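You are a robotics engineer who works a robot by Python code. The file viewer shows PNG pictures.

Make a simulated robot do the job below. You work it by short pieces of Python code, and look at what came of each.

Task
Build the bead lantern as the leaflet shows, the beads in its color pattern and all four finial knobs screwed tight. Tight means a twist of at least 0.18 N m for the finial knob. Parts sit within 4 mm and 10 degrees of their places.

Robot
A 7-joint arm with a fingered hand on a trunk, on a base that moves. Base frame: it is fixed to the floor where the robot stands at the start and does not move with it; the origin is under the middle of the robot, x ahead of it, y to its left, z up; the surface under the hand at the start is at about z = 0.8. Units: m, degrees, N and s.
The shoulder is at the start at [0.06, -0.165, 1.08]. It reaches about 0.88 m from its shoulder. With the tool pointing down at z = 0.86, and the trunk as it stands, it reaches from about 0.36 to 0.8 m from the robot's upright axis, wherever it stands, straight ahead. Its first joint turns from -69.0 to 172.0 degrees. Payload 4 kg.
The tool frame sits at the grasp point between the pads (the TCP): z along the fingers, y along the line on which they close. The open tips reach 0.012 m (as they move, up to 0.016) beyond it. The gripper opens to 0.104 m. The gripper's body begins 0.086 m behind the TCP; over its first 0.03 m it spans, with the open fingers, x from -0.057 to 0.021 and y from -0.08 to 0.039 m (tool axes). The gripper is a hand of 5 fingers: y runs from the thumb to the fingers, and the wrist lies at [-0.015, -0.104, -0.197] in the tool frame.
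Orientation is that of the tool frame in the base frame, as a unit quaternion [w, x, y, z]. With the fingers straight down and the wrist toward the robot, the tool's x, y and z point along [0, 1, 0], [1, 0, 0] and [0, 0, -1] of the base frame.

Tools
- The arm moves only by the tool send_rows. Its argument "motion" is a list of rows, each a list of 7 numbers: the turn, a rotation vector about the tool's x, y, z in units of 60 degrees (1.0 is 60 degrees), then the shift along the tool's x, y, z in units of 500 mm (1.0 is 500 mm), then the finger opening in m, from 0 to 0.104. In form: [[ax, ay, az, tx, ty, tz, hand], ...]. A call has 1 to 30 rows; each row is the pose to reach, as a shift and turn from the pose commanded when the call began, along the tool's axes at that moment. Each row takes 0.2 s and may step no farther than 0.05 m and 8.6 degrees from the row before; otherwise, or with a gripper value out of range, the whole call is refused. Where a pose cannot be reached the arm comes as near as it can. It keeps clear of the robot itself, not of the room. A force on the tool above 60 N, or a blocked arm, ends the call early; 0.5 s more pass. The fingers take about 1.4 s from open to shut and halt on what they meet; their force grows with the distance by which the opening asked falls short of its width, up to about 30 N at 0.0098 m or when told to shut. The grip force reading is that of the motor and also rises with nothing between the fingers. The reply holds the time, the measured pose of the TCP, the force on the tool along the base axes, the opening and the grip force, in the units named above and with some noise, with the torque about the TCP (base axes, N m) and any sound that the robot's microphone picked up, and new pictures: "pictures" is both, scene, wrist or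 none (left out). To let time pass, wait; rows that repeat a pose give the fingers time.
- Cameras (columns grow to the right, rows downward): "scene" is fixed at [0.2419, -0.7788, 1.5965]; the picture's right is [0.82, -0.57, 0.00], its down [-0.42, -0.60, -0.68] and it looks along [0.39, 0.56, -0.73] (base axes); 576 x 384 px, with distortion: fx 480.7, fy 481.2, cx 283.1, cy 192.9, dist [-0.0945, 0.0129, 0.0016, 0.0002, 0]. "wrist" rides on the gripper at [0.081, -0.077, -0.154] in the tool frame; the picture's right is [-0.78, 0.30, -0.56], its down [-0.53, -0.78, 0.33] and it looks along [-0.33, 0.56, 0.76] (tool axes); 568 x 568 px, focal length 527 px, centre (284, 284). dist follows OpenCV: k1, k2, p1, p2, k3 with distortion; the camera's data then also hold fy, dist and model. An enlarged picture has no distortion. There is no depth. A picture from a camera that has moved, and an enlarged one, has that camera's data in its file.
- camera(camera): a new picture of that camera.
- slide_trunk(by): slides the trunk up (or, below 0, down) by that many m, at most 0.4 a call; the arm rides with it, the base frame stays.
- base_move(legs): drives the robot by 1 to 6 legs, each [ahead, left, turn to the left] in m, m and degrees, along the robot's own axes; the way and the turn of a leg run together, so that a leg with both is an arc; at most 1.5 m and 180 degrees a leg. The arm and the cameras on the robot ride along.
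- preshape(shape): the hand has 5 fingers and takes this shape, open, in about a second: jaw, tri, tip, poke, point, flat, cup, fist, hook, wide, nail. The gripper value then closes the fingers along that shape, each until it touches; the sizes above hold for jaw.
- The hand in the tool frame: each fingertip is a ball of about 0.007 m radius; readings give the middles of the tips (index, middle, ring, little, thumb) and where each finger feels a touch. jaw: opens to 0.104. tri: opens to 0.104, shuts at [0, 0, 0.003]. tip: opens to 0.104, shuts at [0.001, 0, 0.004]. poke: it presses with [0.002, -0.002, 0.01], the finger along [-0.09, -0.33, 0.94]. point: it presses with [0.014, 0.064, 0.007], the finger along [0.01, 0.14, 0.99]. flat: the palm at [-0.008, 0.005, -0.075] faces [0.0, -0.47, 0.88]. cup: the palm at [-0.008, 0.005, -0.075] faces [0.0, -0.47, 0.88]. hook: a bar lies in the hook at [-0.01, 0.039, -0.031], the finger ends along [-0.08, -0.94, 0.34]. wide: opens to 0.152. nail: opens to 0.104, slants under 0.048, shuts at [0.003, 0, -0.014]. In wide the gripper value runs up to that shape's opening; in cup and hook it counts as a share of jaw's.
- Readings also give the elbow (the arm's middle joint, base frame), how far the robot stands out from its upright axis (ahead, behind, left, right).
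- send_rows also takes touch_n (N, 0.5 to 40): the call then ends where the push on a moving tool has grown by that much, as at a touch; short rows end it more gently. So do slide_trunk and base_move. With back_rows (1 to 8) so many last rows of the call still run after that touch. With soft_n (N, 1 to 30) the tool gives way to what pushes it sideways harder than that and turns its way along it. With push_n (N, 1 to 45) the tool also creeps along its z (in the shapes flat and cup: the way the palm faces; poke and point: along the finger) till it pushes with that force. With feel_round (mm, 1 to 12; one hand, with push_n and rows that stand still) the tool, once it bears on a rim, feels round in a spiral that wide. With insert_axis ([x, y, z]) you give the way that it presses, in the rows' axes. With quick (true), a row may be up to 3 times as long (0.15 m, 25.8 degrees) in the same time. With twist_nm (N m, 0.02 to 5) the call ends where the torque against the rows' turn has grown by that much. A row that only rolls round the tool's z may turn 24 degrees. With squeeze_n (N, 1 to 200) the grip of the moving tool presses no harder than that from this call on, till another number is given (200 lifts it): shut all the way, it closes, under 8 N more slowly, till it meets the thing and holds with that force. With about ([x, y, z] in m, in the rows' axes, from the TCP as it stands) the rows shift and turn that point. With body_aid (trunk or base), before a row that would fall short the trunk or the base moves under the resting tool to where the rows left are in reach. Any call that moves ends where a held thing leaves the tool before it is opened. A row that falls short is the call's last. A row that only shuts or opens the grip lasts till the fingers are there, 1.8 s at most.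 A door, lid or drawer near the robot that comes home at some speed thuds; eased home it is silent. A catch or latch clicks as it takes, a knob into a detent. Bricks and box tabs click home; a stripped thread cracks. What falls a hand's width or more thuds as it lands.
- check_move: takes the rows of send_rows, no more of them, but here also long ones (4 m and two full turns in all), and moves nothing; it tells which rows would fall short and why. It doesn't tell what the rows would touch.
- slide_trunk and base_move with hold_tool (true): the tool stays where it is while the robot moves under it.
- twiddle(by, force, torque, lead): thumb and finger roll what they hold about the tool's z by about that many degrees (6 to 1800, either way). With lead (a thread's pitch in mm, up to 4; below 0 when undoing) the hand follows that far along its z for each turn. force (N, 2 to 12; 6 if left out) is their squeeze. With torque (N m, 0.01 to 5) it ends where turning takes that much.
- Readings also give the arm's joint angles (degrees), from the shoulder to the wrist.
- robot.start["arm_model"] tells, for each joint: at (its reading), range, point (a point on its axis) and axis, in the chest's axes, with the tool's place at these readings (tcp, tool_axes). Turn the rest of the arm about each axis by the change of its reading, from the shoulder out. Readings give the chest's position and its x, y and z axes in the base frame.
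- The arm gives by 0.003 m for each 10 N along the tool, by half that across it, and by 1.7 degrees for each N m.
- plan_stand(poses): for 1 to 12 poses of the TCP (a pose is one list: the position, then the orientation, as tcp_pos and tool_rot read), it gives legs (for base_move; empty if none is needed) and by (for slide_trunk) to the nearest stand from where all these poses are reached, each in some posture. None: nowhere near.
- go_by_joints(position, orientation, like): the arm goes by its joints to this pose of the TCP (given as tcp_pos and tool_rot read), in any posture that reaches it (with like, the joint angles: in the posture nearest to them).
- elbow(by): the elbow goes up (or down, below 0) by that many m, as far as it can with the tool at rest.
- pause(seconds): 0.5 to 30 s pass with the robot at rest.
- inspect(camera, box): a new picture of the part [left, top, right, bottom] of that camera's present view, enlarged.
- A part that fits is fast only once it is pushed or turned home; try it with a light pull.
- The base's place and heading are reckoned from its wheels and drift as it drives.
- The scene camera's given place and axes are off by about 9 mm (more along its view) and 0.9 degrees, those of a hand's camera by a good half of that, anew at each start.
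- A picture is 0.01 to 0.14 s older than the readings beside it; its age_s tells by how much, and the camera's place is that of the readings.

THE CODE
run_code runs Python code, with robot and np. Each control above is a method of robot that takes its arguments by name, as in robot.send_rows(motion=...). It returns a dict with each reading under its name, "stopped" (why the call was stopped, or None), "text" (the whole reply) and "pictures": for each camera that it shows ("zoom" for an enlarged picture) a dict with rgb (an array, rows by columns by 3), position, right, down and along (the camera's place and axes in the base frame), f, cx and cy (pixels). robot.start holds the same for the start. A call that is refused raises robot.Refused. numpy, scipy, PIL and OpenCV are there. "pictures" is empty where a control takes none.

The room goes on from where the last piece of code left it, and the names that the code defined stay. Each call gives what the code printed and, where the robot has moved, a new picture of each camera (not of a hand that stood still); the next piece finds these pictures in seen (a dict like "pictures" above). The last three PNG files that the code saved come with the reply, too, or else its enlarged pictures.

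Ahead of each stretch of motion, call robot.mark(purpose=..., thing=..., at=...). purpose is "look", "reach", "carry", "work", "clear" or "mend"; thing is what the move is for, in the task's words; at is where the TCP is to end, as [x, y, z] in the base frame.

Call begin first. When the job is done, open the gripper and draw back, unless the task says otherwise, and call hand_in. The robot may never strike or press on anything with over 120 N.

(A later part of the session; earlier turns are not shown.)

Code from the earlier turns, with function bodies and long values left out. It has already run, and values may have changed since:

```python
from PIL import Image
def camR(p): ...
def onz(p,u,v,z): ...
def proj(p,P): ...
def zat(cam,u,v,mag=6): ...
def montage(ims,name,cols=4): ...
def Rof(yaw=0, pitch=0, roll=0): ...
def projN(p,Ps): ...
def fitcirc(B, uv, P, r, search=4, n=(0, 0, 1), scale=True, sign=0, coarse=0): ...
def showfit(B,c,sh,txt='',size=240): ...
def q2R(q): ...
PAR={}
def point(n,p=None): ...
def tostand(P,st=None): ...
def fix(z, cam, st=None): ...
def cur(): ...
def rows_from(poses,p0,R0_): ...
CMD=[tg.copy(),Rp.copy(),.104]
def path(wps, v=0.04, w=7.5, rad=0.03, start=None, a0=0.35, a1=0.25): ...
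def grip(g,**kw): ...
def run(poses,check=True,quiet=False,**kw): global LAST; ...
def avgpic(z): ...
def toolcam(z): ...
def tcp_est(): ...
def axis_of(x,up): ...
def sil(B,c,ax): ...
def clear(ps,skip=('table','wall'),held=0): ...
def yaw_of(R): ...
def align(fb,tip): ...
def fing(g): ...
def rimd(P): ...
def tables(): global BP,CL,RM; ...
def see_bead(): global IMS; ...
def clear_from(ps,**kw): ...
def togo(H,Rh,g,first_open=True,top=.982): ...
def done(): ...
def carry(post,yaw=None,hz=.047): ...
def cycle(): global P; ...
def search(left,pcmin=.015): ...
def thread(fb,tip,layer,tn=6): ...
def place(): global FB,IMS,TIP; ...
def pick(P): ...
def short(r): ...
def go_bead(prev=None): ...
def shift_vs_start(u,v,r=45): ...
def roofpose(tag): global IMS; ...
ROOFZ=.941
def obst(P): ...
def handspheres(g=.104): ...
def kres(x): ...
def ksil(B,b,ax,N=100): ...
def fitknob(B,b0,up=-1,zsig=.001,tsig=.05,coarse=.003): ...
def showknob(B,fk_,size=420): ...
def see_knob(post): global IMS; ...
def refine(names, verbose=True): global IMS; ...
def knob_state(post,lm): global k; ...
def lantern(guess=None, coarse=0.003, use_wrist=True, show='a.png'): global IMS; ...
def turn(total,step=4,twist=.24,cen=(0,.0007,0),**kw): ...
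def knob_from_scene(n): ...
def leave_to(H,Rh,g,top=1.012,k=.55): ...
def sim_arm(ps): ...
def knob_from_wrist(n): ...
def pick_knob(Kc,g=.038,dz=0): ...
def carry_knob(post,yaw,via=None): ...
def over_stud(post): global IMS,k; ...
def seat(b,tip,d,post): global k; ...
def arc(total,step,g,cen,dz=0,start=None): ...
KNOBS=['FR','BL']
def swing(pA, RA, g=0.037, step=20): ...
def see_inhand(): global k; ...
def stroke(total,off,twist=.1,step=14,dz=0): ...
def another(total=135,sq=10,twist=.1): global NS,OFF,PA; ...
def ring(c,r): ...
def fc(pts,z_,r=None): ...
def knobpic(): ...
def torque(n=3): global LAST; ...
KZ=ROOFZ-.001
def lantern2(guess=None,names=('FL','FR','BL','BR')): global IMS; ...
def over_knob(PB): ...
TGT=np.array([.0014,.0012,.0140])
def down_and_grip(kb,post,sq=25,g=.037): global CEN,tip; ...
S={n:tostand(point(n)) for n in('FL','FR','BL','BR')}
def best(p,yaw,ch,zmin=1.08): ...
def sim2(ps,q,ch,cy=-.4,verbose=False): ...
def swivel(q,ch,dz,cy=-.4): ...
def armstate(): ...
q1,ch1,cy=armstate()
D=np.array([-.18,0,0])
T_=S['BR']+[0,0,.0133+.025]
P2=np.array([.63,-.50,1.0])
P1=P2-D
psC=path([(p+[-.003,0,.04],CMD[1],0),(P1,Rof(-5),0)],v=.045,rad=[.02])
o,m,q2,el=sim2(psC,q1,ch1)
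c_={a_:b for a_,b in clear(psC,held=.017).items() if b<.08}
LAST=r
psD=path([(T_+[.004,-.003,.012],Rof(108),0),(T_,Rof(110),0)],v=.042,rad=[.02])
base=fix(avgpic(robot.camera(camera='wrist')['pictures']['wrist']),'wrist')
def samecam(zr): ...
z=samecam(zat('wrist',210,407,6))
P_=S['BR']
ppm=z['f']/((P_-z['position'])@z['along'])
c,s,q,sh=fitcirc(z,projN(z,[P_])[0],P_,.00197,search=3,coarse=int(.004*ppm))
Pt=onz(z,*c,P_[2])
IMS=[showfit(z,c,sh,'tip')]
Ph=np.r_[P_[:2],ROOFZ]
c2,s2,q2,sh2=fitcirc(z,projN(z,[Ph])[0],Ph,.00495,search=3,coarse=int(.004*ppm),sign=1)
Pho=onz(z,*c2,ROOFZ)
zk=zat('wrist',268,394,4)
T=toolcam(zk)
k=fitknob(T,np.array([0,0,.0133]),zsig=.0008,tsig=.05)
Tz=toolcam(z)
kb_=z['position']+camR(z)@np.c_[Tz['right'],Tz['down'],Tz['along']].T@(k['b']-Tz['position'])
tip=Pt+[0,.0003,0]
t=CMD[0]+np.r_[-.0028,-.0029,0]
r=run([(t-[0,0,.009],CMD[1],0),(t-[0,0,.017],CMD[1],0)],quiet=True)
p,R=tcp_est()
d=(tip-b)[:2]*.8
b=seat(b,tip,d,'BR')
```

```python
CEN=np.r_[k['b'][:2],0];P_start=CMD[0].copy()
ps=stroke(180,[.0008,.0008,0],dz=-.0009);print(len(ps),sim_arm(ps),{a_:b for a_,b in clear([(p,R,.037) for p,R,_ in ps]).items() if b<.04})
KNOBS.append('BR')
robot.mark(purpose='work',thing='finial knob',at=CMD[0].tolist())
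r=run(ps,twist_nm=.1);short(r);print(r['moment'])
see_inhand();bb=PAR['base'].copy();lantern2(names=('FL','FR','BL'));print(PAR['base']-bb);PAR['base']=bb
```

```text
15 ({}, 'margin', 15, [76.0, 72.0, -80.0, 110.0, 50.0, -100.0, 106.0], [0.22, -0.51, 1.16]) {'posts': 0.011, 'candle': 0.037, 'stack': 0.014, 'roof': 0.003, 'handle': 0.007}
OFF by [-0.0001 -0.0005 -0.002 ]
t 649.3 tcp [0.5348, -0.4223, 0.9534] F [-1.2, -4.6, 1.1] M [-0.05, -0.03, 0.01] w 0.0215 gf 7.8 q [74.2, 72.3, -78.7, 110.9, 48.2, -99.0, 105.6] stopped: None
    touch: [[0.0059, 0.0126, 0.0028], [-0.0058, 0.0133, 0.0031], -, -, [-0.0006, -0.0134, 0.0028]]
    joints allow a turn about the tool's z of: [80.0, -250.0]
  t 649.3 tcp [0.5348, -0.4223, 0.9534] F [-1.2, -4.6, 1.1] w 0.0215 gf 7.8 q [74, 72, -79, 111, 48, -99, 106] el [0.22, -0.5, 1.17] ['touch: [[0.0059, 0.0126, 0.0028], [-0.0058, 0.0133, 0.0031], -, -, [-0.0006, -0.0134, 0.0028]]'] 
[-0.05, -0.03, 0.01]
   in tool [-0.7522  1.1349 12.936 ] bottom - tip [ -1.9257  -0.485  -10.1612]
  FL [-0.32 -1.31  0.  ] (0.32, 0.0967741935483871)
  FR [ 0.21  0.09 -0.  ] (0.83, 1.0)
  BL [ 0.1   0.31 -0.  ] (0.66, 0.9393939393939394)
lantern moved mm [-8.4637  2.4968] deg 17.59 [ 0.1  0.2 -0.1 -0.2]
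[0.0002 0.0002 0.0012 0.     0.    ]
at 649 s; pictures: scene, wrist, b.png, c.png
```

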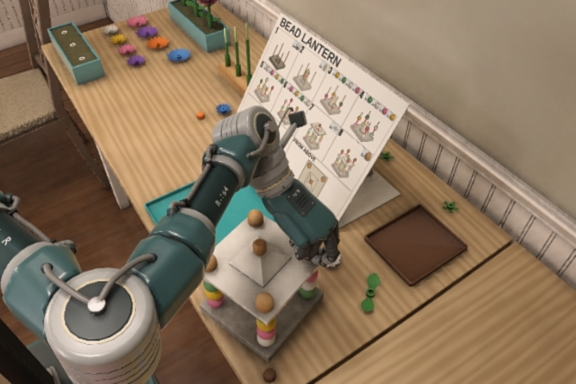

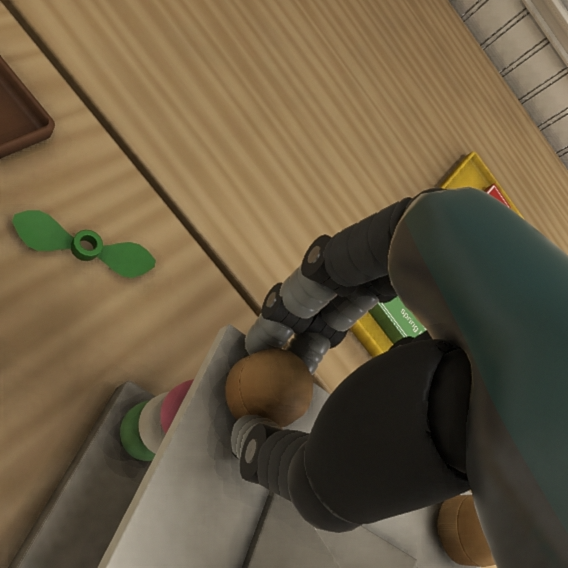

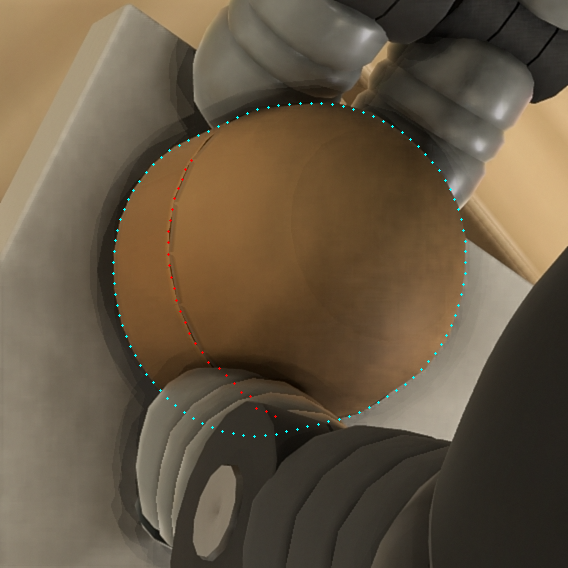

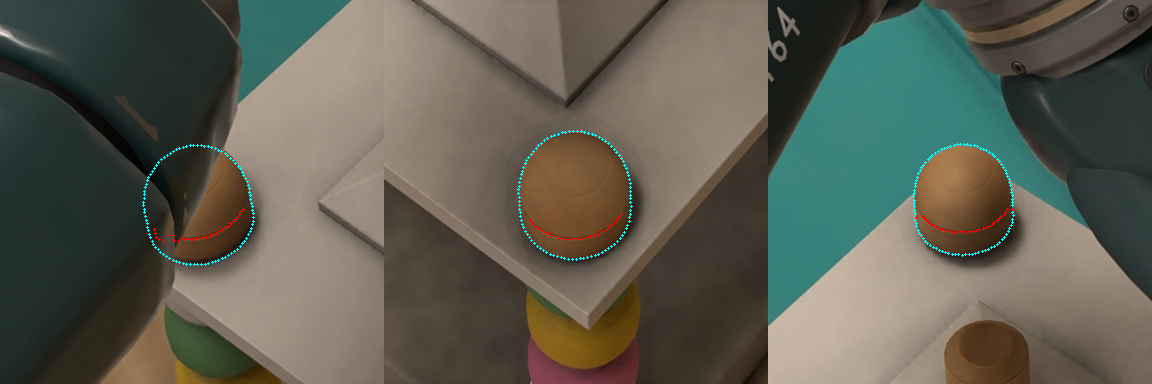

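```python
CEN=np.array([0,.001,0]);PA,RA=P_start+[.0004,.0004,-.0004],Rof(110);OFF=np.array([.0002,-.0006,-.0002]);NS=1
robot.mark(purpose='work',thing='finial knob',at=PA.tolist())
for i in range(3):
    r=another(total=180,sq=10,twist=.1);print(r['joint angles'],r['elbow'],r['tcp_pos'])
    if r['stopped'] or r['moment'][2]>.09:break
bb=PAR['base'].copy();lantern2(names=('FR','BL'));PAR['base']=bb
```

```text
stroke 2 t 658.3 F start [-0.3  0.5 -0.4] F end [ 1.5 -0.3 -0.4] Mz 0.04 yaw -70 gf 9.6 None
   in tool [-1.0652  0.21   12.8365] bottom - tip [-1.4758 -0.3754 -8.7992]
[68.1, 72.1, -71.7, 110.8, 46.8, -100.0, 104.1] [0.2143, -0.504, 1.1549] [0.5358, -0.4231, 0.956]
OFF by [ 0.003   0.0015 -0.0003]
OFF by [ 0.002   0.0012 -0.0006]
stroke 3 t 667.3 F start [-0.4  2.3  0.8] F end [-3.  -1.1  0.2] Mz 0.01 yaw -70 gf 9.8 None
   in tool [-0.5379 -0.0711 13.0814] bottom - tip [ -1.5283   0.0528 -10.2052]
[65.2, 71.5, -68.5, 110.6, 45.7, -100.9, 103.5] [0.2173, -0.5018, 1.1534] [0.5354, -0.4239, 0.9549]
OFF by [ 0.0019  0.0012 -0.0012]
OFF by [ 0.0024  0.0009 -0.0009]
stroke 4 t 676.1 F start [1.  1.2 0.1] F end [-0.9 -2.8  1.3] Mz 0.01 yaw -70 gf 9.9 None
   in tool [ 0.5468 -0.2963 13.7661] bottom - tip [ -1.6417  -0.2183 -11.4552]
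[64.0, 71.9, -67.4, 111.0, 45.5, -100.3, 103.2] [0.2127, -0.5018, 1.1527] [0.5346, -0.4241, 0.9544]
  FR [ 0.21  0.09 -0.  ] (0.82, 0.9642857142857143)
  BL [ 0.1   0.31 -0.  ] (0.65, 0.9393939393939394)
lantern moved mm [-8.4612  2.5003] deg 17.59 [ 0.1  0.2 -0.1 -0.2]
at 676 s; pictures: scene, wrist, b.png, c.png
```

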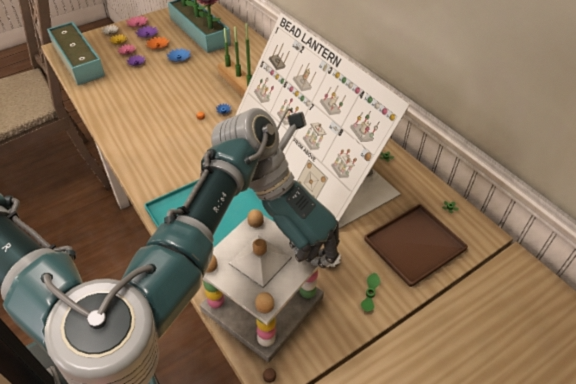

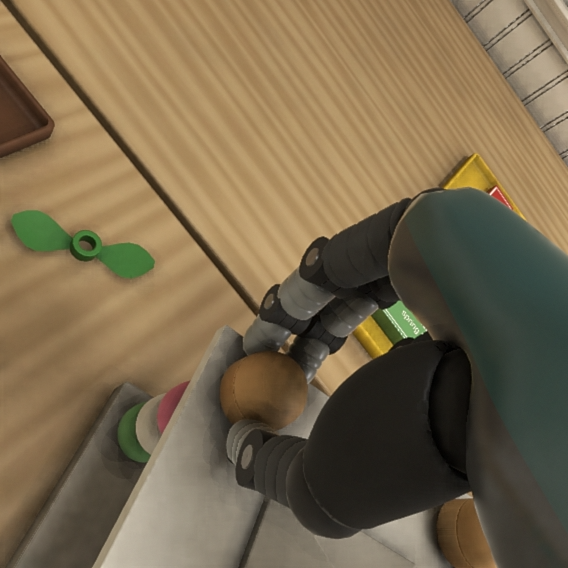

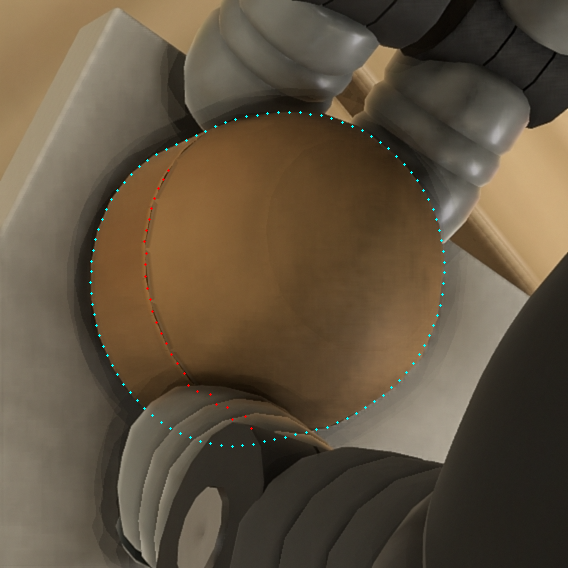

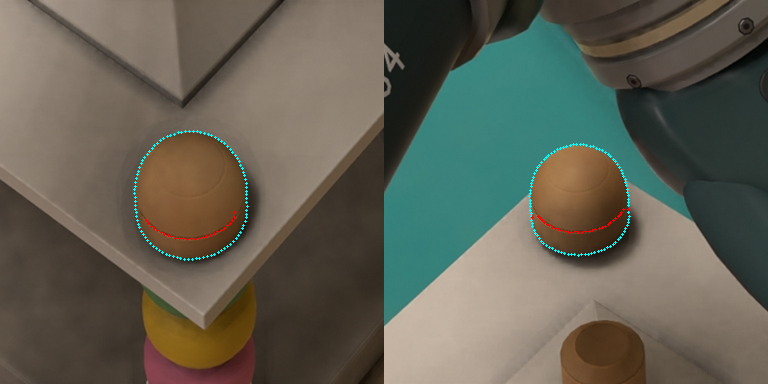

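```python
PA=PA-[0,0,.0005]
robot.mark(purpose='work',thing='finial knob',at=PA.tolist())
for i in range(3):
    r=another(total=180,sq=11 if i<2 else 14,twist=.11);print(r['joint angles'],r['elbow'],r['tcp_pos'])
    if r['stopped'] or r['moment'][2]>.085:break
bb=PAR['base'].copy();lantern2(names=('FR','BL'));PAR['base']=bb
```

```text
OFF by [ 0.0032  0.0011 -0.    ]
OFF by [ 0.0035  0.0012 -0.0005]
stroke 5 t 685.1 F start [-0.9  1.2 -0.7] F end [-2.1 -2.4  2.7] Mz -0.04 yaw -70 gf 10.6 None
   in tool [ 0.6946  0.2023 13.6442] bottom - tip [ -1.4055  -0.5458 -10.5418]
[62.1, 71.3, -65.8, 110.6, 44.7, -100.7, 103.3] [0.2122, -0.4998, 1.1524] [0.534, -0.4249, 0.9548]
OFF by [ 0.0027 -0.0003  0.0001]
OFF by [ 0.003   0.0018 -0.0007]
stroke 6 t 694.9 F start [0.  0.8 0.6] F end [ 0.7 -1.7 -0.4] Mz 0.01 yaw -70 gf 11.0 None
   in tool [ 0.5158  0.2942 14.5809] bottom - tip [ -1.1625  -0.667  -11.254 ]
[60.3, 71.6, -63.9, 111.1, 44.3, -100.4, 103.0] [0.2092, -0.5004, 1.1509] [0.5348, -0.4241, 0.9543]
OFF by [0.0026 0.001  0.0003]
stroke 7 t 703.3 F start [ 1.1  0.1 -0.7] F end [-0.4  0.1  0.6] Mz 0.03 yaw -70 gf 14.3 None
   in tool [ 0.7895  0.0382 14.7629] bottom - tip [ -1.5483  -1.3184 -12.1827]
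[62.7, 71.6, -66.3, 110.6, 45.2, -100.5, 103.0] [0.2123, -0.5019, 1.1524] [0.5336, -0.4256, 0.9538]
  FR [ 0.17  0.11 -0.  ] (0.79, 0.9642857142857143)
  BL [ 0.1   0.33 -0.  ] (0.67, 0.9393939393939394)
lantern moved mm [-8.4816  2.5152] deg 17.58 [ 0.1  0.2 -0.1 -0.2]
at 703 s; pictures: scene, wrist, b.png, c.png
```

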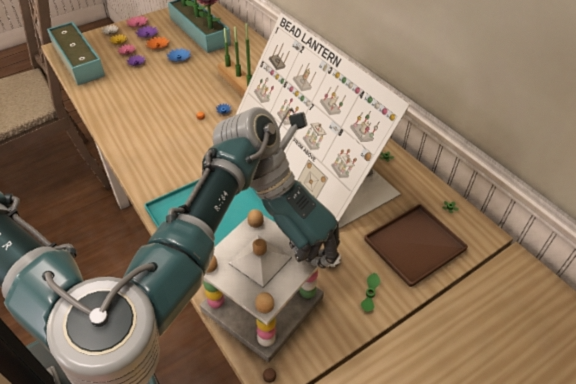

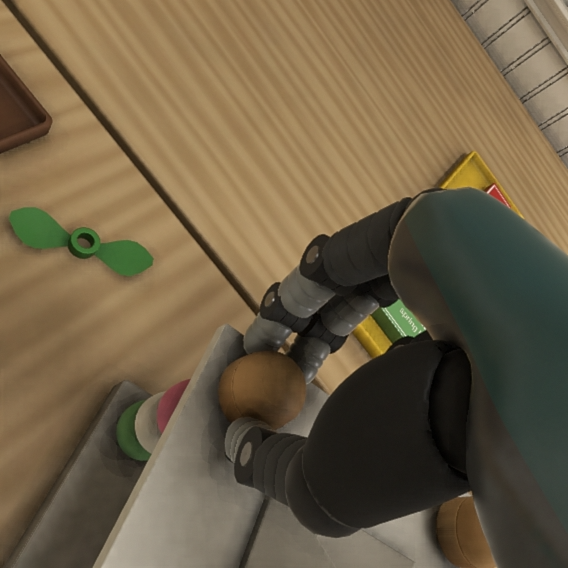

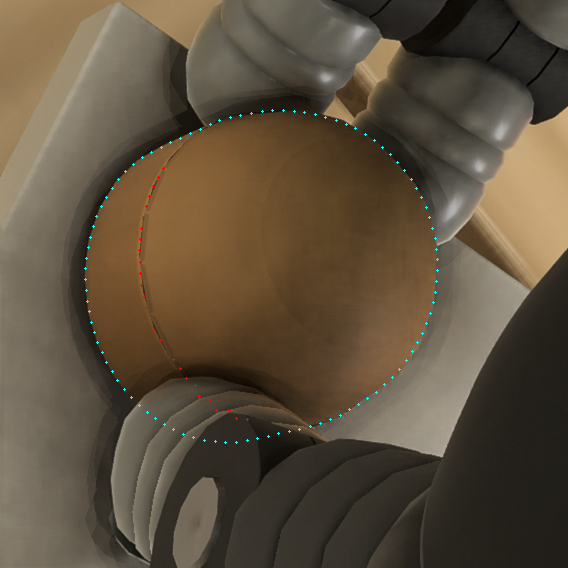

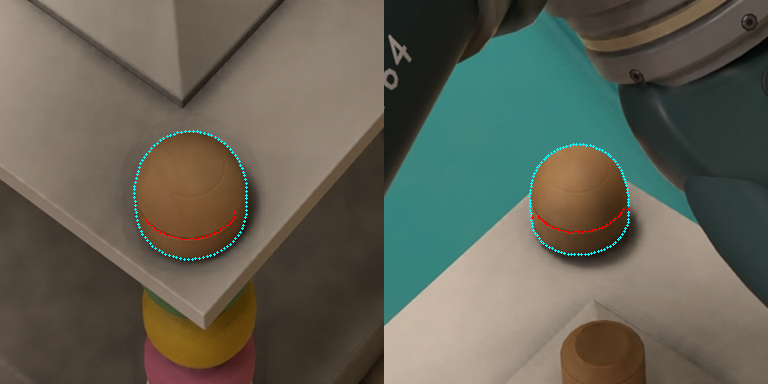

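```python
robot.mark(purpose='work',thing='finial knob',at=PA.tolist())
def regrip(PA,RA,sq=24):
    global CEN
    r=run(swing(PA,RA),quiet=True);assert not r['stopped'];see_inhand();d=k['b']-TGT;assert np.abs(d).max()<.004
    G=CMD[0]+CMD[1]@(d*[.8,.8,.5])
    r=run([(G,CMD[1],.032),(G,CMD[1],0)],squeeze_n=sq,quiet=True);short(r);print(r['moment']);assert .014<r['grip_width']<.028
    see_inhand();CEN=np.r_[k['b'][:2],0];return r
TGT=np.array([.0011,.0010,.0142])
r=regrip(PA,RA);F=np.array(r['ft_force'])
r=run(stroke(180,OFF+np.r_[F[:2]*.00015,0],step=9),twist_nm=.16);print(r['moment'],yaw_of(q2R(r['tool_rot'])),r['fingertips'],OFF)
see_inhand();
```

```text
in tool [ 0.235   0.0661 14.8463] bottom - tip [ -0.4334   0.5517 -11.8917]
OFF by [ 0.0024 -0.0001 -0.0012]
  t 709.3 tcp [0.5379, -0.4242, 0.9539] F [2.0, -0.2, -0.5] w 0.021 gf 16.9 q [69, 62, -64, 62, 113, -105, -107] el [0.26, -0.48, 1.15] ['touch: [[0.0073, 0.0139, 0.0039], [-0.0054, 0.0117, 0.005], -, -, [0.0009, -0.013, 0.0019]]'] 
[0.03, 0.01, -0.03]
   in tool [ 1.8889  0.4137 14.4276] bottom - tip [ -0.3205  -0.7251 -12.2444]
resynced
t 714.5 tcp [0.5295, -0.4274, 0.9539] F [-3.4, 2.7, 0.0] M [-0.02, -0.02, 0.19] w 0.0176 gf 24.1 q [57.3, 77.3, -63.0, 114.0, 44.4, -87.8, 90.0] stopped: stopped in row 20: the torque grew by the amount asked; the commanded pose is now the measured one
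    touch: [[0.0076, 0.0131, 0.0039], [-0.0054, 0.0083, 0.0033], -, -, [0.0011, -0.0129, 0.0027]]
    joints allow a turn about the tool's z of: [100.0, -230.0]
    stopped in row 20: the torque grew by the amount asked; the commanded pose is now the measured one
[-0.02, -0.02, 0.19] -53.9999435236011 [[0.0085, 0.0172, 0.0045], [-0.0085, 0.011, 0.0024], [-0.0246, -0.0036, -0.0656], [-0.0365, -0.0061, -0.0704], [-0.0005, -0.0171, 0.0027]] [-0.0005 -0.0027 -0.0002]
   in tool [ 2.3588  4.1444 15.2142] bottom - tip [ -1.7364  -5.3699 -12.7252]
at 714 s; pictures: scene, wrist, b.png
```

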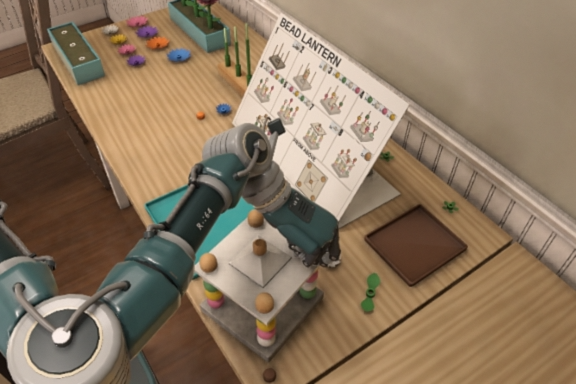

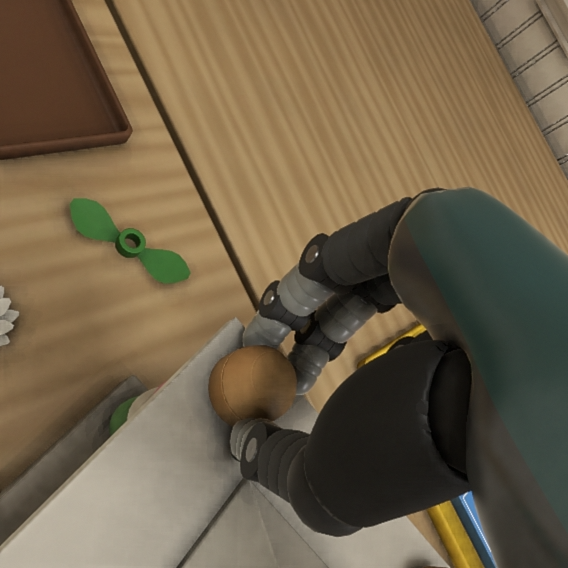

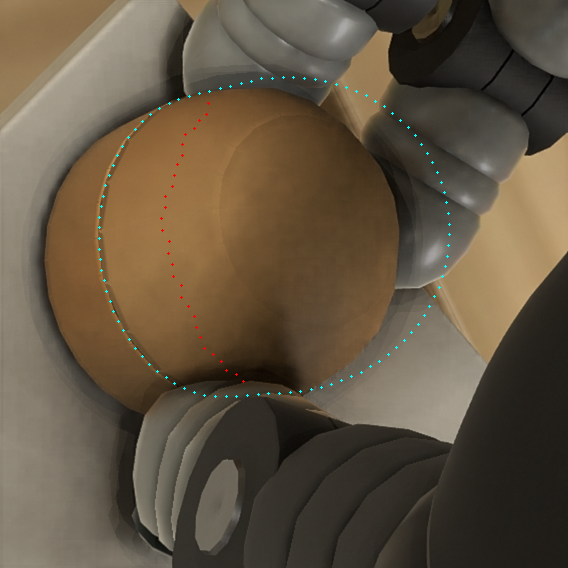

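```python
z=zat('wrist',255,390,4);T=toolcam(z);k=fitknob(T,np.array([.005,.001,.0145]),zsig=.0008,tsig=.01);Image.fromarray(showknob(T,k,568)).save('b.png')
p,R=tcp_est();b=p+R@k['b'];print(k['b']*1000,k['inl'],(b-tip)*1000,CMD[0]-p)
bb=PAR['base'].copy();lantern2(names=('FL','FR','BL'));print(PAR['base']-bb)
```

```text
[ 5.1706 -0.2527 14.4901] (0.91, 0.9259259259259259) [ -2.0467  -0.1593 -12.0054] [-0.0013 -0.0007 -0.0003]
  FL [-0.06  0.09 -0.  ] (0.65, 1.0)
  FR [-0.16 -0.01 -0.  ] (0.75, 1.0)
  BL [ 0.24  0.09 -0.  ] (0.57, 0.9393939393939394)
lantern moved mm [-8.7055  2.2773] deg 17.46 [ 0.  -0.1 -0.   0.1]
[-0.0001 -0.     -0.0011  0.      0.    ]
at 714 s; pictures: b.png, c.png
```

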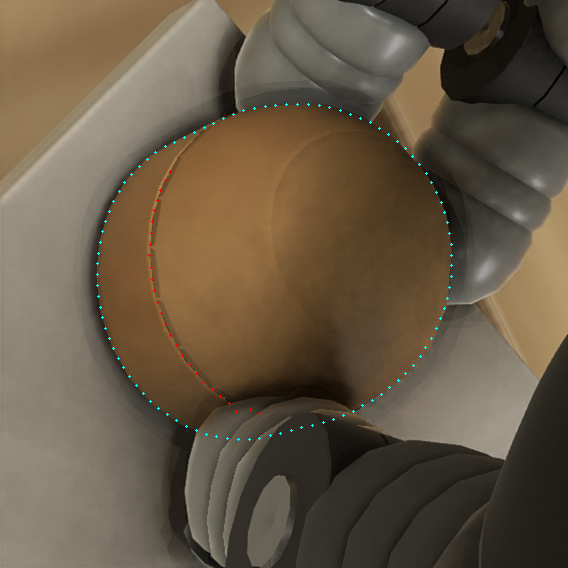

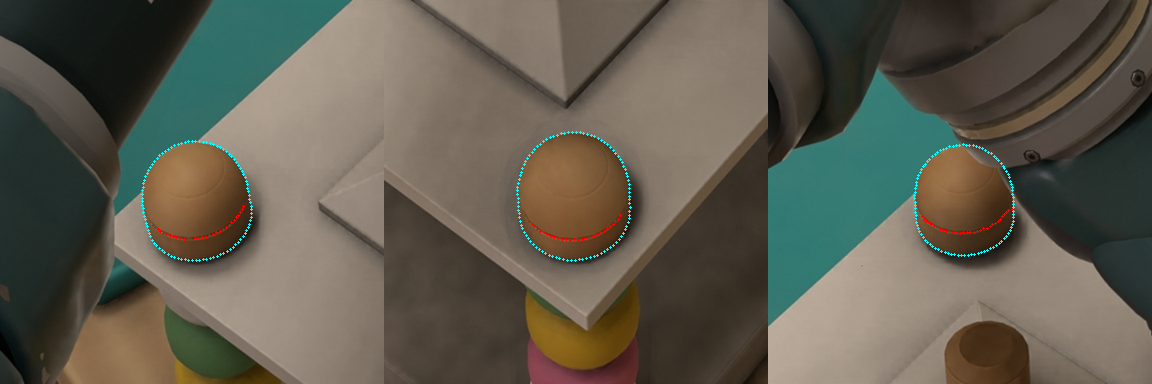

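```python
CEN=np.r_[k['b'][:2],0];CMD[2]=0;TGT=np.array([.0007,.0010,.0142]);RA=Rof(30)
PA=np.r_[(b+[.0004,-.0003,0]-RA@TGT)[:2],CMD[0][2]+.0005]
robot.mark(purpose='work',thing='finial knob',at=PA.tolist())
r=regrip(PA,RA,sq=25);F=np.array(r['ft_force']);za=knobpic()
assert np.hypot(*F[:2])<3.5 and abs(k['b'][0]-.0007)<.0016 and -.0005<k['b'][1]<.0025
r=run(stroke(30,np.r_[F[:2]*.00015,0],step=4),twist_nm=.25);print(r['moment'],yaw_of(q2R(r['tool_rot'])),r['fingertips'])
zb=knobpic();Image.fromarray(np.hstack([za,zb])).save('a.png');see_inhand();
```

```text
in tool [ 1.2994 -0.7259 13.4955] bottom - tip [ -1.3976  -0.7129 -11.6981]
OFF by [ 0.0024 -0.0016 -0.003 ]
  t 719.7 tcp [0.5357, -0.4268, 0.9517] F [0.3, -1.0, 0.9] w 0.0205 gf 19.1 q [53, 87, -60, 98, 103, -48, -27] el [0.13, -0.52, 1.19] ['touch: [[0.0068, 0.0126, 0.0042], [-0.0051, 0.0121, 0.0031], -, -, [0.001, -0.0135, 0.0025]]'] 
[0.03, -0.02, -0.06]
   in tool [ 0.9639  0.8245 13.7178] bottom - tip [ -0.6109  -1.0451 -13.2465]
OFF by [ 0.0026 -0.0009 -0.0017]
t 723.7 tcp [0.5353, -0.4259, 0.953] F [0.1, -1.3, -0.6] M [0.0, -0.08, 0.22] w 0.018 gf 24.8 q [51.6, 88.8, -60.6, 108.7, 71.0, -47.1, 25.8] stopped: None
    touch: [[0.0061, 0.0126, 0.0041], [-0.0063, 0.0117, 0.0039], -, -, [-0.0002, -0.0138, 0.0021]]
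    joints allow a turn about the tool's z of: [150.0, -180.0]
[0.0, -0.08, 0.22] 0.48606744605380076 [[0.007, 0.0169, 0.0042], [-0.0085, 0.0146, 0.0031], [-0.0251, -0.0033, -0.0663], [-0.0371, -0.0051, -0.0708], [-0.0015, -0.0182, 0.002]]
   in tool [ 1.8063  0.1267 14.2483] bottom - tip [ -0.6742  -0.0489 -12.9408]
at 724 s; pictures: scene, wrist, a.png, b.png
```

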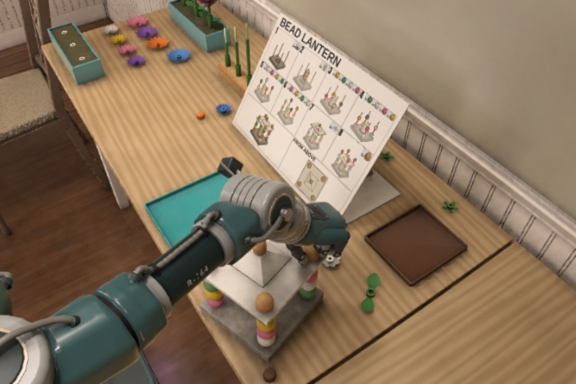

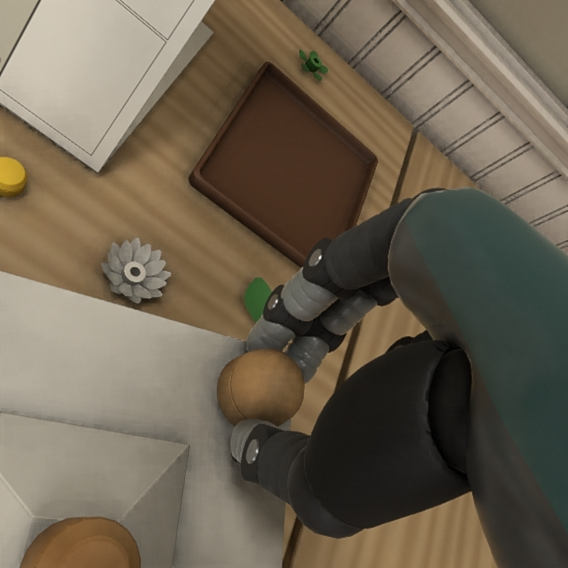

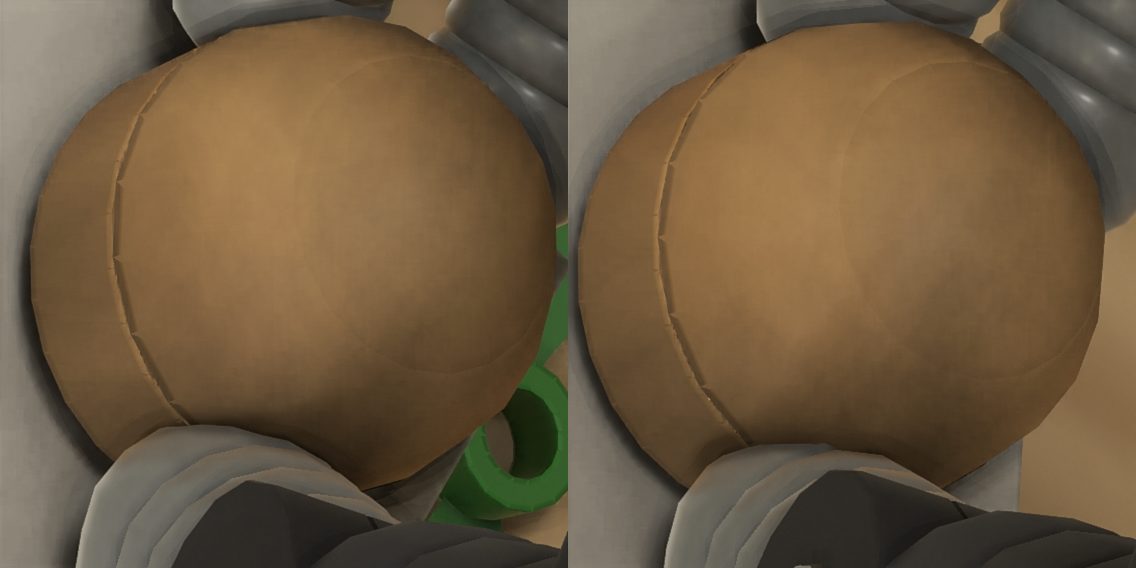

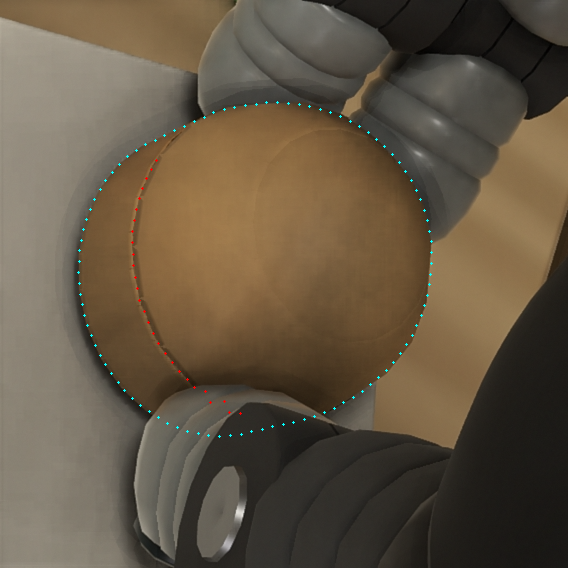

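```python
CEN=np.r_[k['b'][:2],0]
r=run(stroke(12,CMD[1]@[.0003,-.0002,0],step=4),twist_nm=.07);print(r['moment'],yaw_of(q2R(r['tool_rot'])),r['fingertips'])
if r['fingertips'][4][0]>.003 or r['moment'][2]<.12:
    r=grip(.037);print('opened')
else:
    zc=knobpic();Image.fromarray(np.hstack([zb,zc])).save('a.png');torque(2)
```

```text
OFF by [ 0.0023 -0.0018 -0.0021]
t 724.9 tcp [0.5344, -0.4265, 0.9526] F [-2.3, -2.9, 0.3] M [-0.01, -0.05, 0.23] w 0.0179 gf 24.7 q [51.4, 87.7, -60.1, 112.0, 59.5, -53.8, 45.5] stopped: None
    touch: [[0.007, 0.0133, 0.0042], [-0.0064, 0.011, 0.0036], -, -, [0.0001, -0.0148, 0.0017]]
    joints allow a turn about the tool's z of: [140.0, -190.0]
[-0.01, -0.05, 0.23] -11.85682696895786 [[0.0092, 0.0177, 0.0041], [-0.0085, 0.0146, 0.0031], [-0.0251, -0.0033, -0.0663], [-0.0371, -0.0051, -0.0708], [-0.0015, -0.0182, 0.002]]
Mz [0.23, 0.24, 0.21] mean 0.227 F [-1.99, -3.08, 0.29]
at 726 s; pictures: scene, wrist, a.png
```

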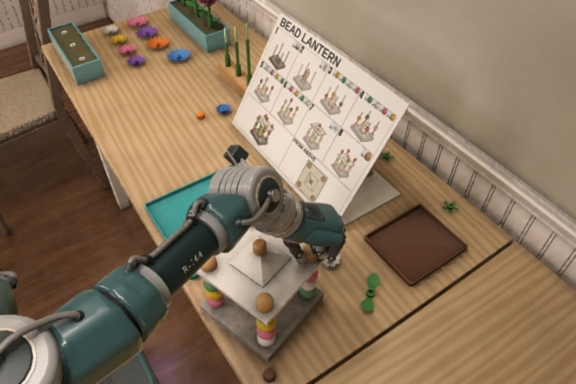

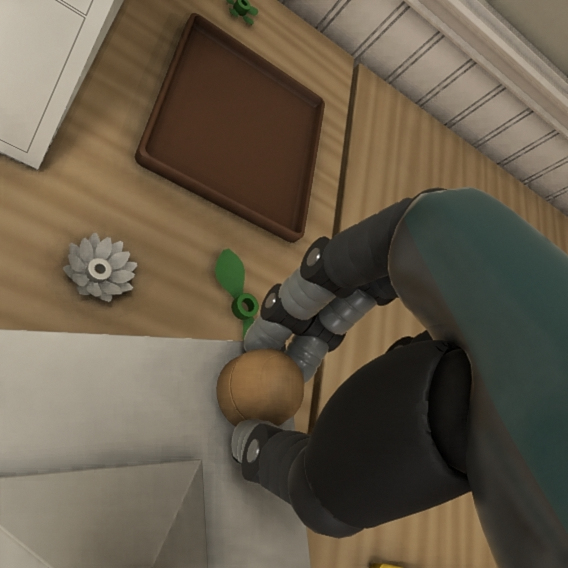

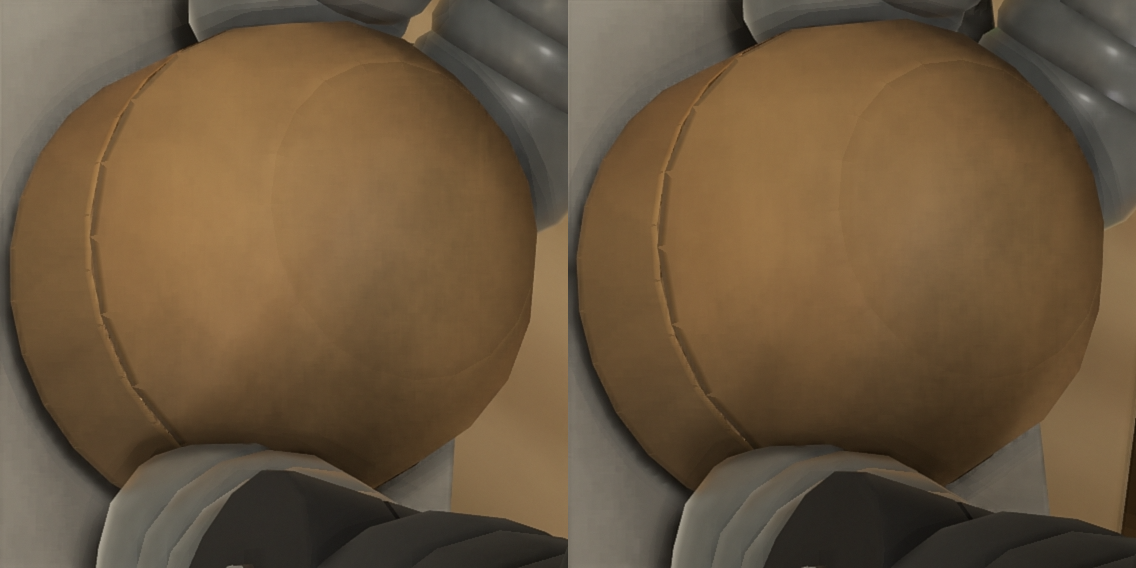

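```python
r=run(stroke(10,np.array([-.0003,-.0004,0]),step=4),twist_nm=.07);print(r['moment'],yaw_of(q2R(r['tool_rot'])),r['fingertips'])
if r['fingertips'][4][0]>.003 or r['moment'][2]<.12:
    r=grip(.037);print('opened')
else:
    zd=knobpic();Image.fromarray(np.hstack([zc,zd])).save('a.png');torque(1)
```

```text
OFF by [ 0.0017 -0.0025 -0.0019]
t 727.2 tcp [0.5332, -0.4274, 0.9528] F [-2.3, -3.7, -0.1] M [-0.05, -0.04, 0.26] w 0.0177 gf 24.8 q [51.3, 86.2, -59.6, 114.0, 52.9, -60.7, 58.5] stopped: None
    touch: [[0.007, 0.0143, 0.004], [-0.005, 0.012, 0.0048], -, -, [0.0012, -0.0131, 0.0017]]
    joints allow a turn about the tool's z of: [130.0, -200.0]
[-0.05, -0.04, 0.26] -21.602637321799442 [[0.0092, 0.0177, 0.0041], [-0.0085, 0.0146, 0.0031], [-0.0251, -0.0033, -0.0663], [-0.0371, -0.0051, -0.0708], [0.0, -0.0179, 0.0016]]
Mz [0.26, 0.27] mean 0.265 F [-1.87, -3.78, -0.13]
at 728 s; pictures: scene, wrist, a.png
```

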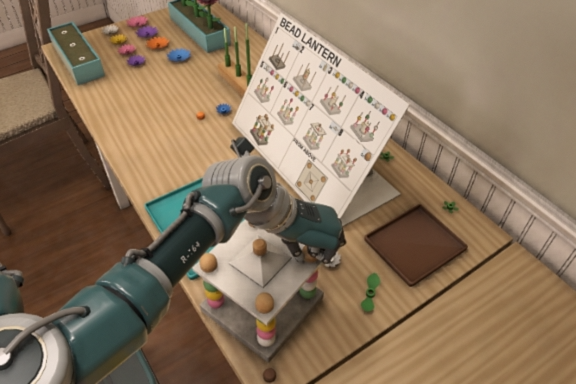

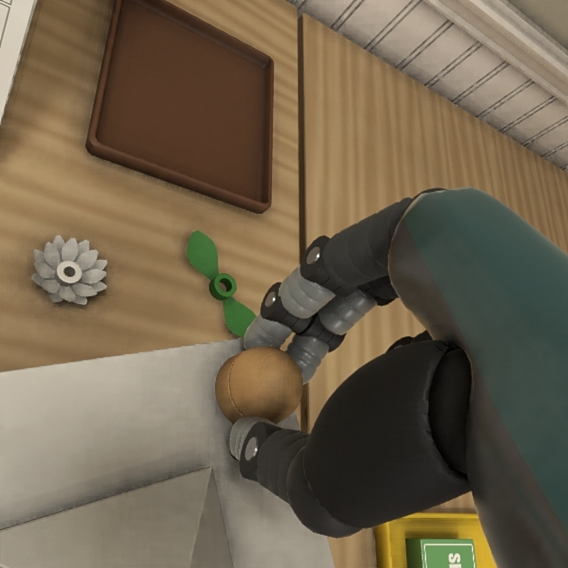

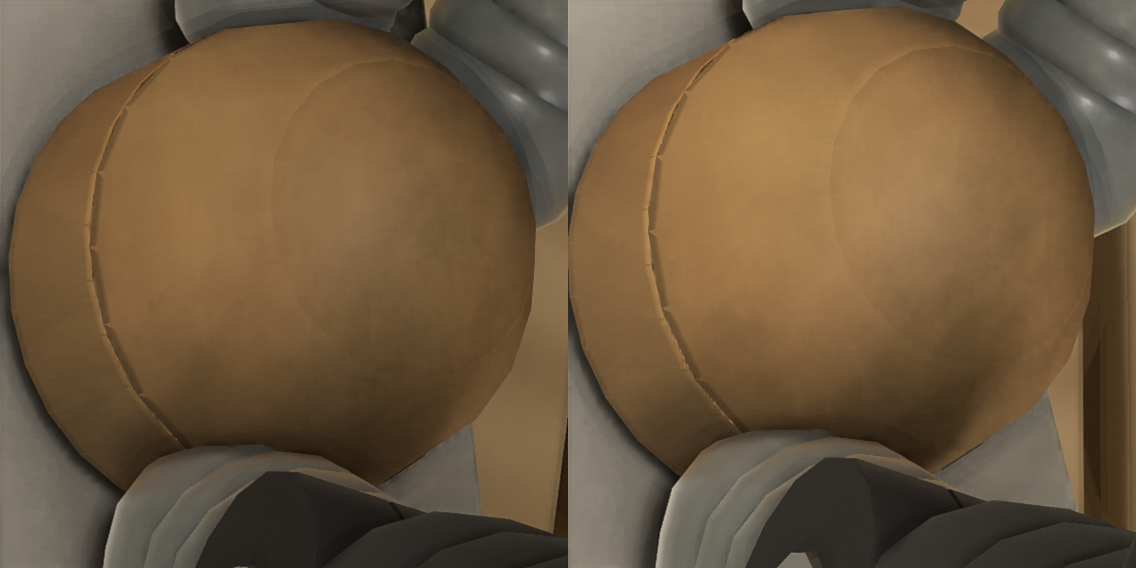

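```python
def hop(post,yaw,top=.996,g=.037):
    PB=np.r_[tostand(point(post))[:2],KZ];p,R=CMD[0].copy(),CMD[1];Rh=Rof(yaw);y0=yaw_of(R)
    H=PB+[0,0,.047]-Rh@np.r_[TGT[:2],0]
    ps=[(p,R,g)]+path([(np.r_[p[:2],top],Rof(y0+(yaw-y0)*.1),g),(np.r_[H[:2],top+.001],Rof(y0+(yaw-y0)*.97),g),(H,Rh,g)],v=.035,rad=[.014,.008],start=(p,R,g))
    sv=list(CMD);CMD[:]=list(ps[3]);c=clear(ps[4:]);CMD[:]=sv
    tail=[(PB+[0,0,.014],Rh,g)]+arc(70,10,g,np.zeros(3),start=(PB+[0,0,.014],Rh))
    print(len(ps),{a:b for a,b in c.items() if b<.05},{a:b for a,b in clear(ps+tail).items() if b<.03},sim_arm(ps+tail));return PB,ps
PB,ps=hop('FR',50)
for q in ps:print(q[0],round(yaw_of(q[1])),q[2])
print(robot.check_move(motion=rows_from(ps+[(PB+[0,0,.014],Rof(y),.037) for y in(50,20,-20)],CMD[0],CMD[1]))['text'])
```

```text
14 {'posts': 0.029, 'stack': 0.045, 'roof': 0.035, 'handle': 0.024, 'knobs': 0.016} {'posts': 0.01, 'stack': 0.013, 'roof': 0.002, 'handle': 0.006, 'knobs': -0.001} ({}, 'margin', 17, [41.0, 110.0, -63.0, 127.0, 54.0, -42.0, 64.0], [0.04, -0.52, 1.28])
[ 0.5315 -0.4249  0.9547] -22 0.037
[ 0.5315 -0.4249  0.9661] -20 0.037
[ 0.5306 -0.4253  0.9886] -16 0.037
[ 0.5215 -0.4281  0.9959] -9 0.037
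[ 0.51   -0.4317  0.9962] -2 0.037
[ 0.4982 -0.4354  0.9963] 5 0.037
[ 0.4865 -0.4391  0.9964] 12 0.037
[ 0.4748 -0.4428  0.9965] 19 0.037
[ 0.463  -0.4465  0.9966] 26 0.037
[ 0.4513 -0.4501  0.9968] 33 0.037
[ 0.4396 -0.4538  0.9969] 40 0.037
[ 0.431  -0.4565  0.9967] 45 0.037
[ 0.4267 -0.4579  0.9939] 48 0.037
[ 0.4256 -0.4582  0.987 ] 50 0.037
every row is in reach
fingertips at the last pose, as now bent (base frame): [[0.447, -0.454, 0.95], [0.44, -0.469, 0.951], [0.416, -0.479, 1.02], [0.411, -0.49, 1.025], [0.411, -0.451, 0.952]]
at 728 s; pictures: scene, wrist
```

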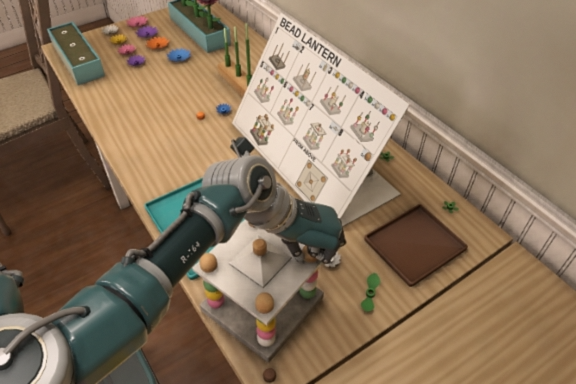

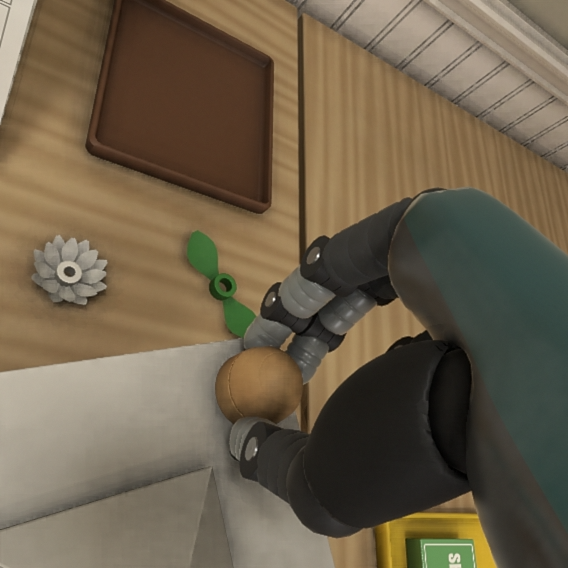

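```python
robot.mark(purpose='reach',thing='finial knob',at=(PB+[0,0,.014]).tolist())
r=run(ps);short(r);assert not r['stopped']
kb=over_knob(PB);assert kb['inl'][0]>.7
r=down_and_grip(kb,'FR');za=knobpic()
```

```text
OFF by [ 0.0021  0.0008 -0.0004]
t 732.1 tcp [0.4277, -0.4574, 0.9866] F [0.1, -0.6, -0.2] M [-0.04, -0.01, -0.01] w 0.0373 gf 0.0 q [56.8, 102.6, -67.2, 101.5, 127.9, -58.1, -63.1] stopped: None
    joints allow a turn about the tool's z of: [150.0, -140.0]
  t 732.1 tcp [0.4277, -0.4574, 0.9866] F [0.1, -0.6, -0.2] w 0.0373 gf 0.0 q [57, 103, -67, 102, 128, -58, -63] el [0.05, -0.52, 1.25] [] 
[ 0.425  -0.4581  0.9393] [-0.778  -1.0991 -0.7017] (0.97, 1.0)
  t 734.5 tcp [0.4253, -0.4593, 0.9534] F [-0.3, 0.2, 0.4] w 0.0373 gf 0.0 q [55, 102, -71, 101, 129, -54, -67] el [0.06, -0.52, 1.24] [] 
   in tool [ 1.4988  0.7684 15.448 ] bottom - tip [ -0.8257  -0.3718 -12.9735]
OFF by [0.0023 0.0001 0.0004]
  t 736.4 tcp [0.425, -0.4588, 0.9531] F [1.5, 0.2, 0.1] w 0.0206 gf 17.7 q [55, 102, -71, 101, 129, -54, -67] el [0.06, -0.52, 1.24] ['touch: [[0.0077, 0.013, 0.0035], [-0.0062, 0.0115, 0.0038], -, -, [0.0011, -0.0127, 0.0018]]'] 
[0.05, -0.04, -0.01] [[0.0094, 0.0166, 0.0044], [-0.0101, 0.0147, 0.003], [-0.025, -0.0066, -0.0626], [-0.0362, -0.0065, -0.0676], [0.0011, -0.0181, 0.0022]]
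   in tool [ 1.3823  0.8452 14.0863] bottom - tip [ -0.5881  -0.372  -13.2809]
at 736 s; pictures: scene, wrist, a.png, b.png
```

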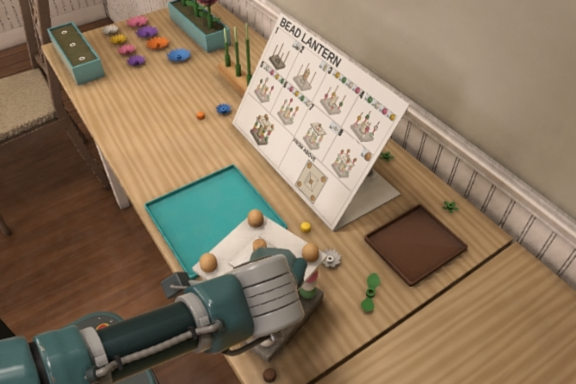

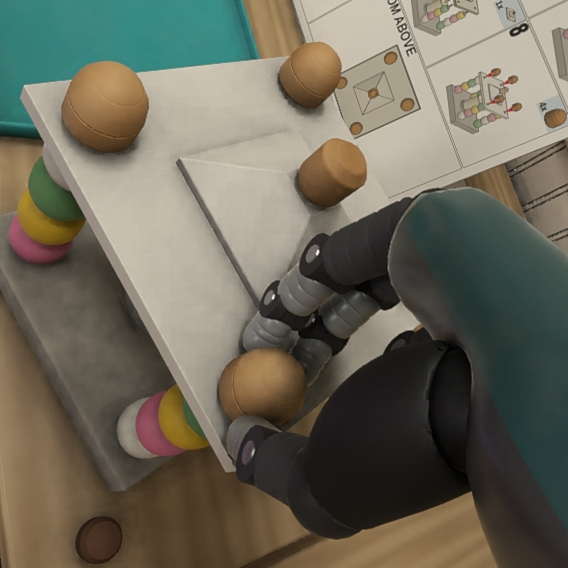

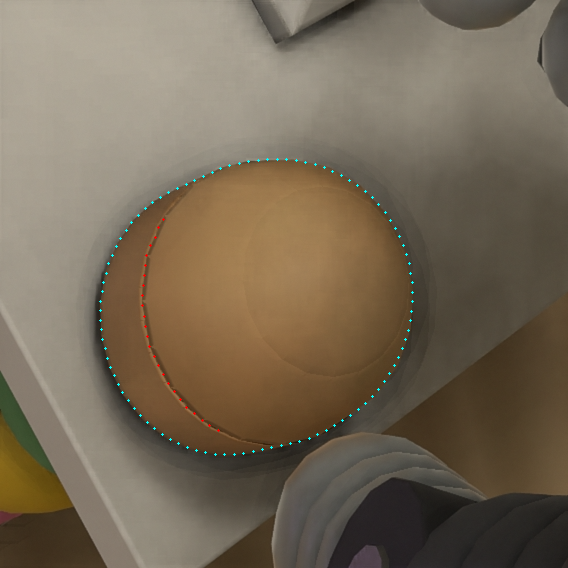

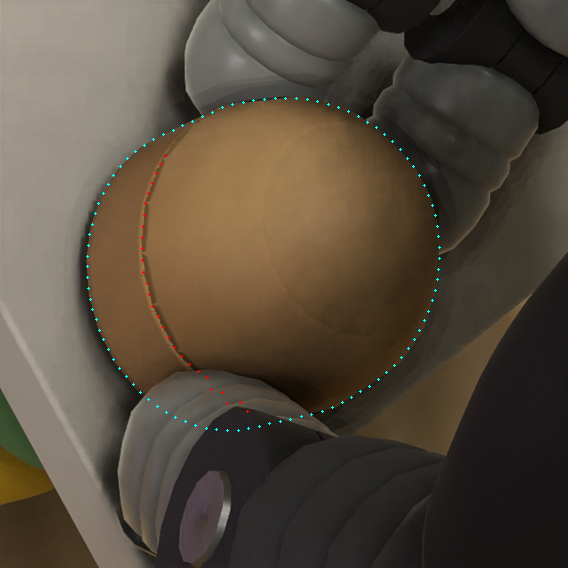

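```python
robot.mark(purpose='work',thing='finial knob',at=CMD[0].tolist())
def wind(deg,twist,avg=1):
    global za
    F=np.array(LAST['ft_force'])
    r=run(stroke(deg,np.r_[F[:2]*.00015,0],step=4),twist_nm=twist);print(r['moment'],yaw_of(q2R(r['tool_rot'])),r['fingertips'])
    if r['fingertips'][4][0]>.004:
        grip(.037);print('opened');return r
    zb=knobpic();Image.fromarray(np.hstack([za,zb])).save('a.png');za=zb
    if avg:torque(avg)
    return r
r=wind(20,.26,avg=0)
```

```text
OFF by [ 0.0027 -0.0006  0.001 ]
t 738.3 tcp [0.4251, -0.4596, 0.9537] F [-0.7, -0.9, -0.3] M [0.05, 0.0, 0.14] w 0.0183 gf 25.1 q [50.9, 106.8, -70.4, 109.1, 120.8, -38.6, -43.8] stopped: None
    touch: [[0.0068, 0.0129, 0.0046], [-0.0059, 0.0122, 0.0035], -, -, [-0.0031, -0.0124, 0.0019]]
    joints allow a turn about the tool's z of: [20.0, -160.0]
[0.05, 0.0, 0.14] 30.254159879081932 [[0.0104, 0.0153, 0.0039], [-0.0089, 0.0151, 0.004], [-0.0249, -0.0048, -0.0664], [-0.0368, -0.006, -0.0711], [-0.0038, -0.0175, 0.0023]]
at 738 s; pictures: scene, wrist, a.png
```

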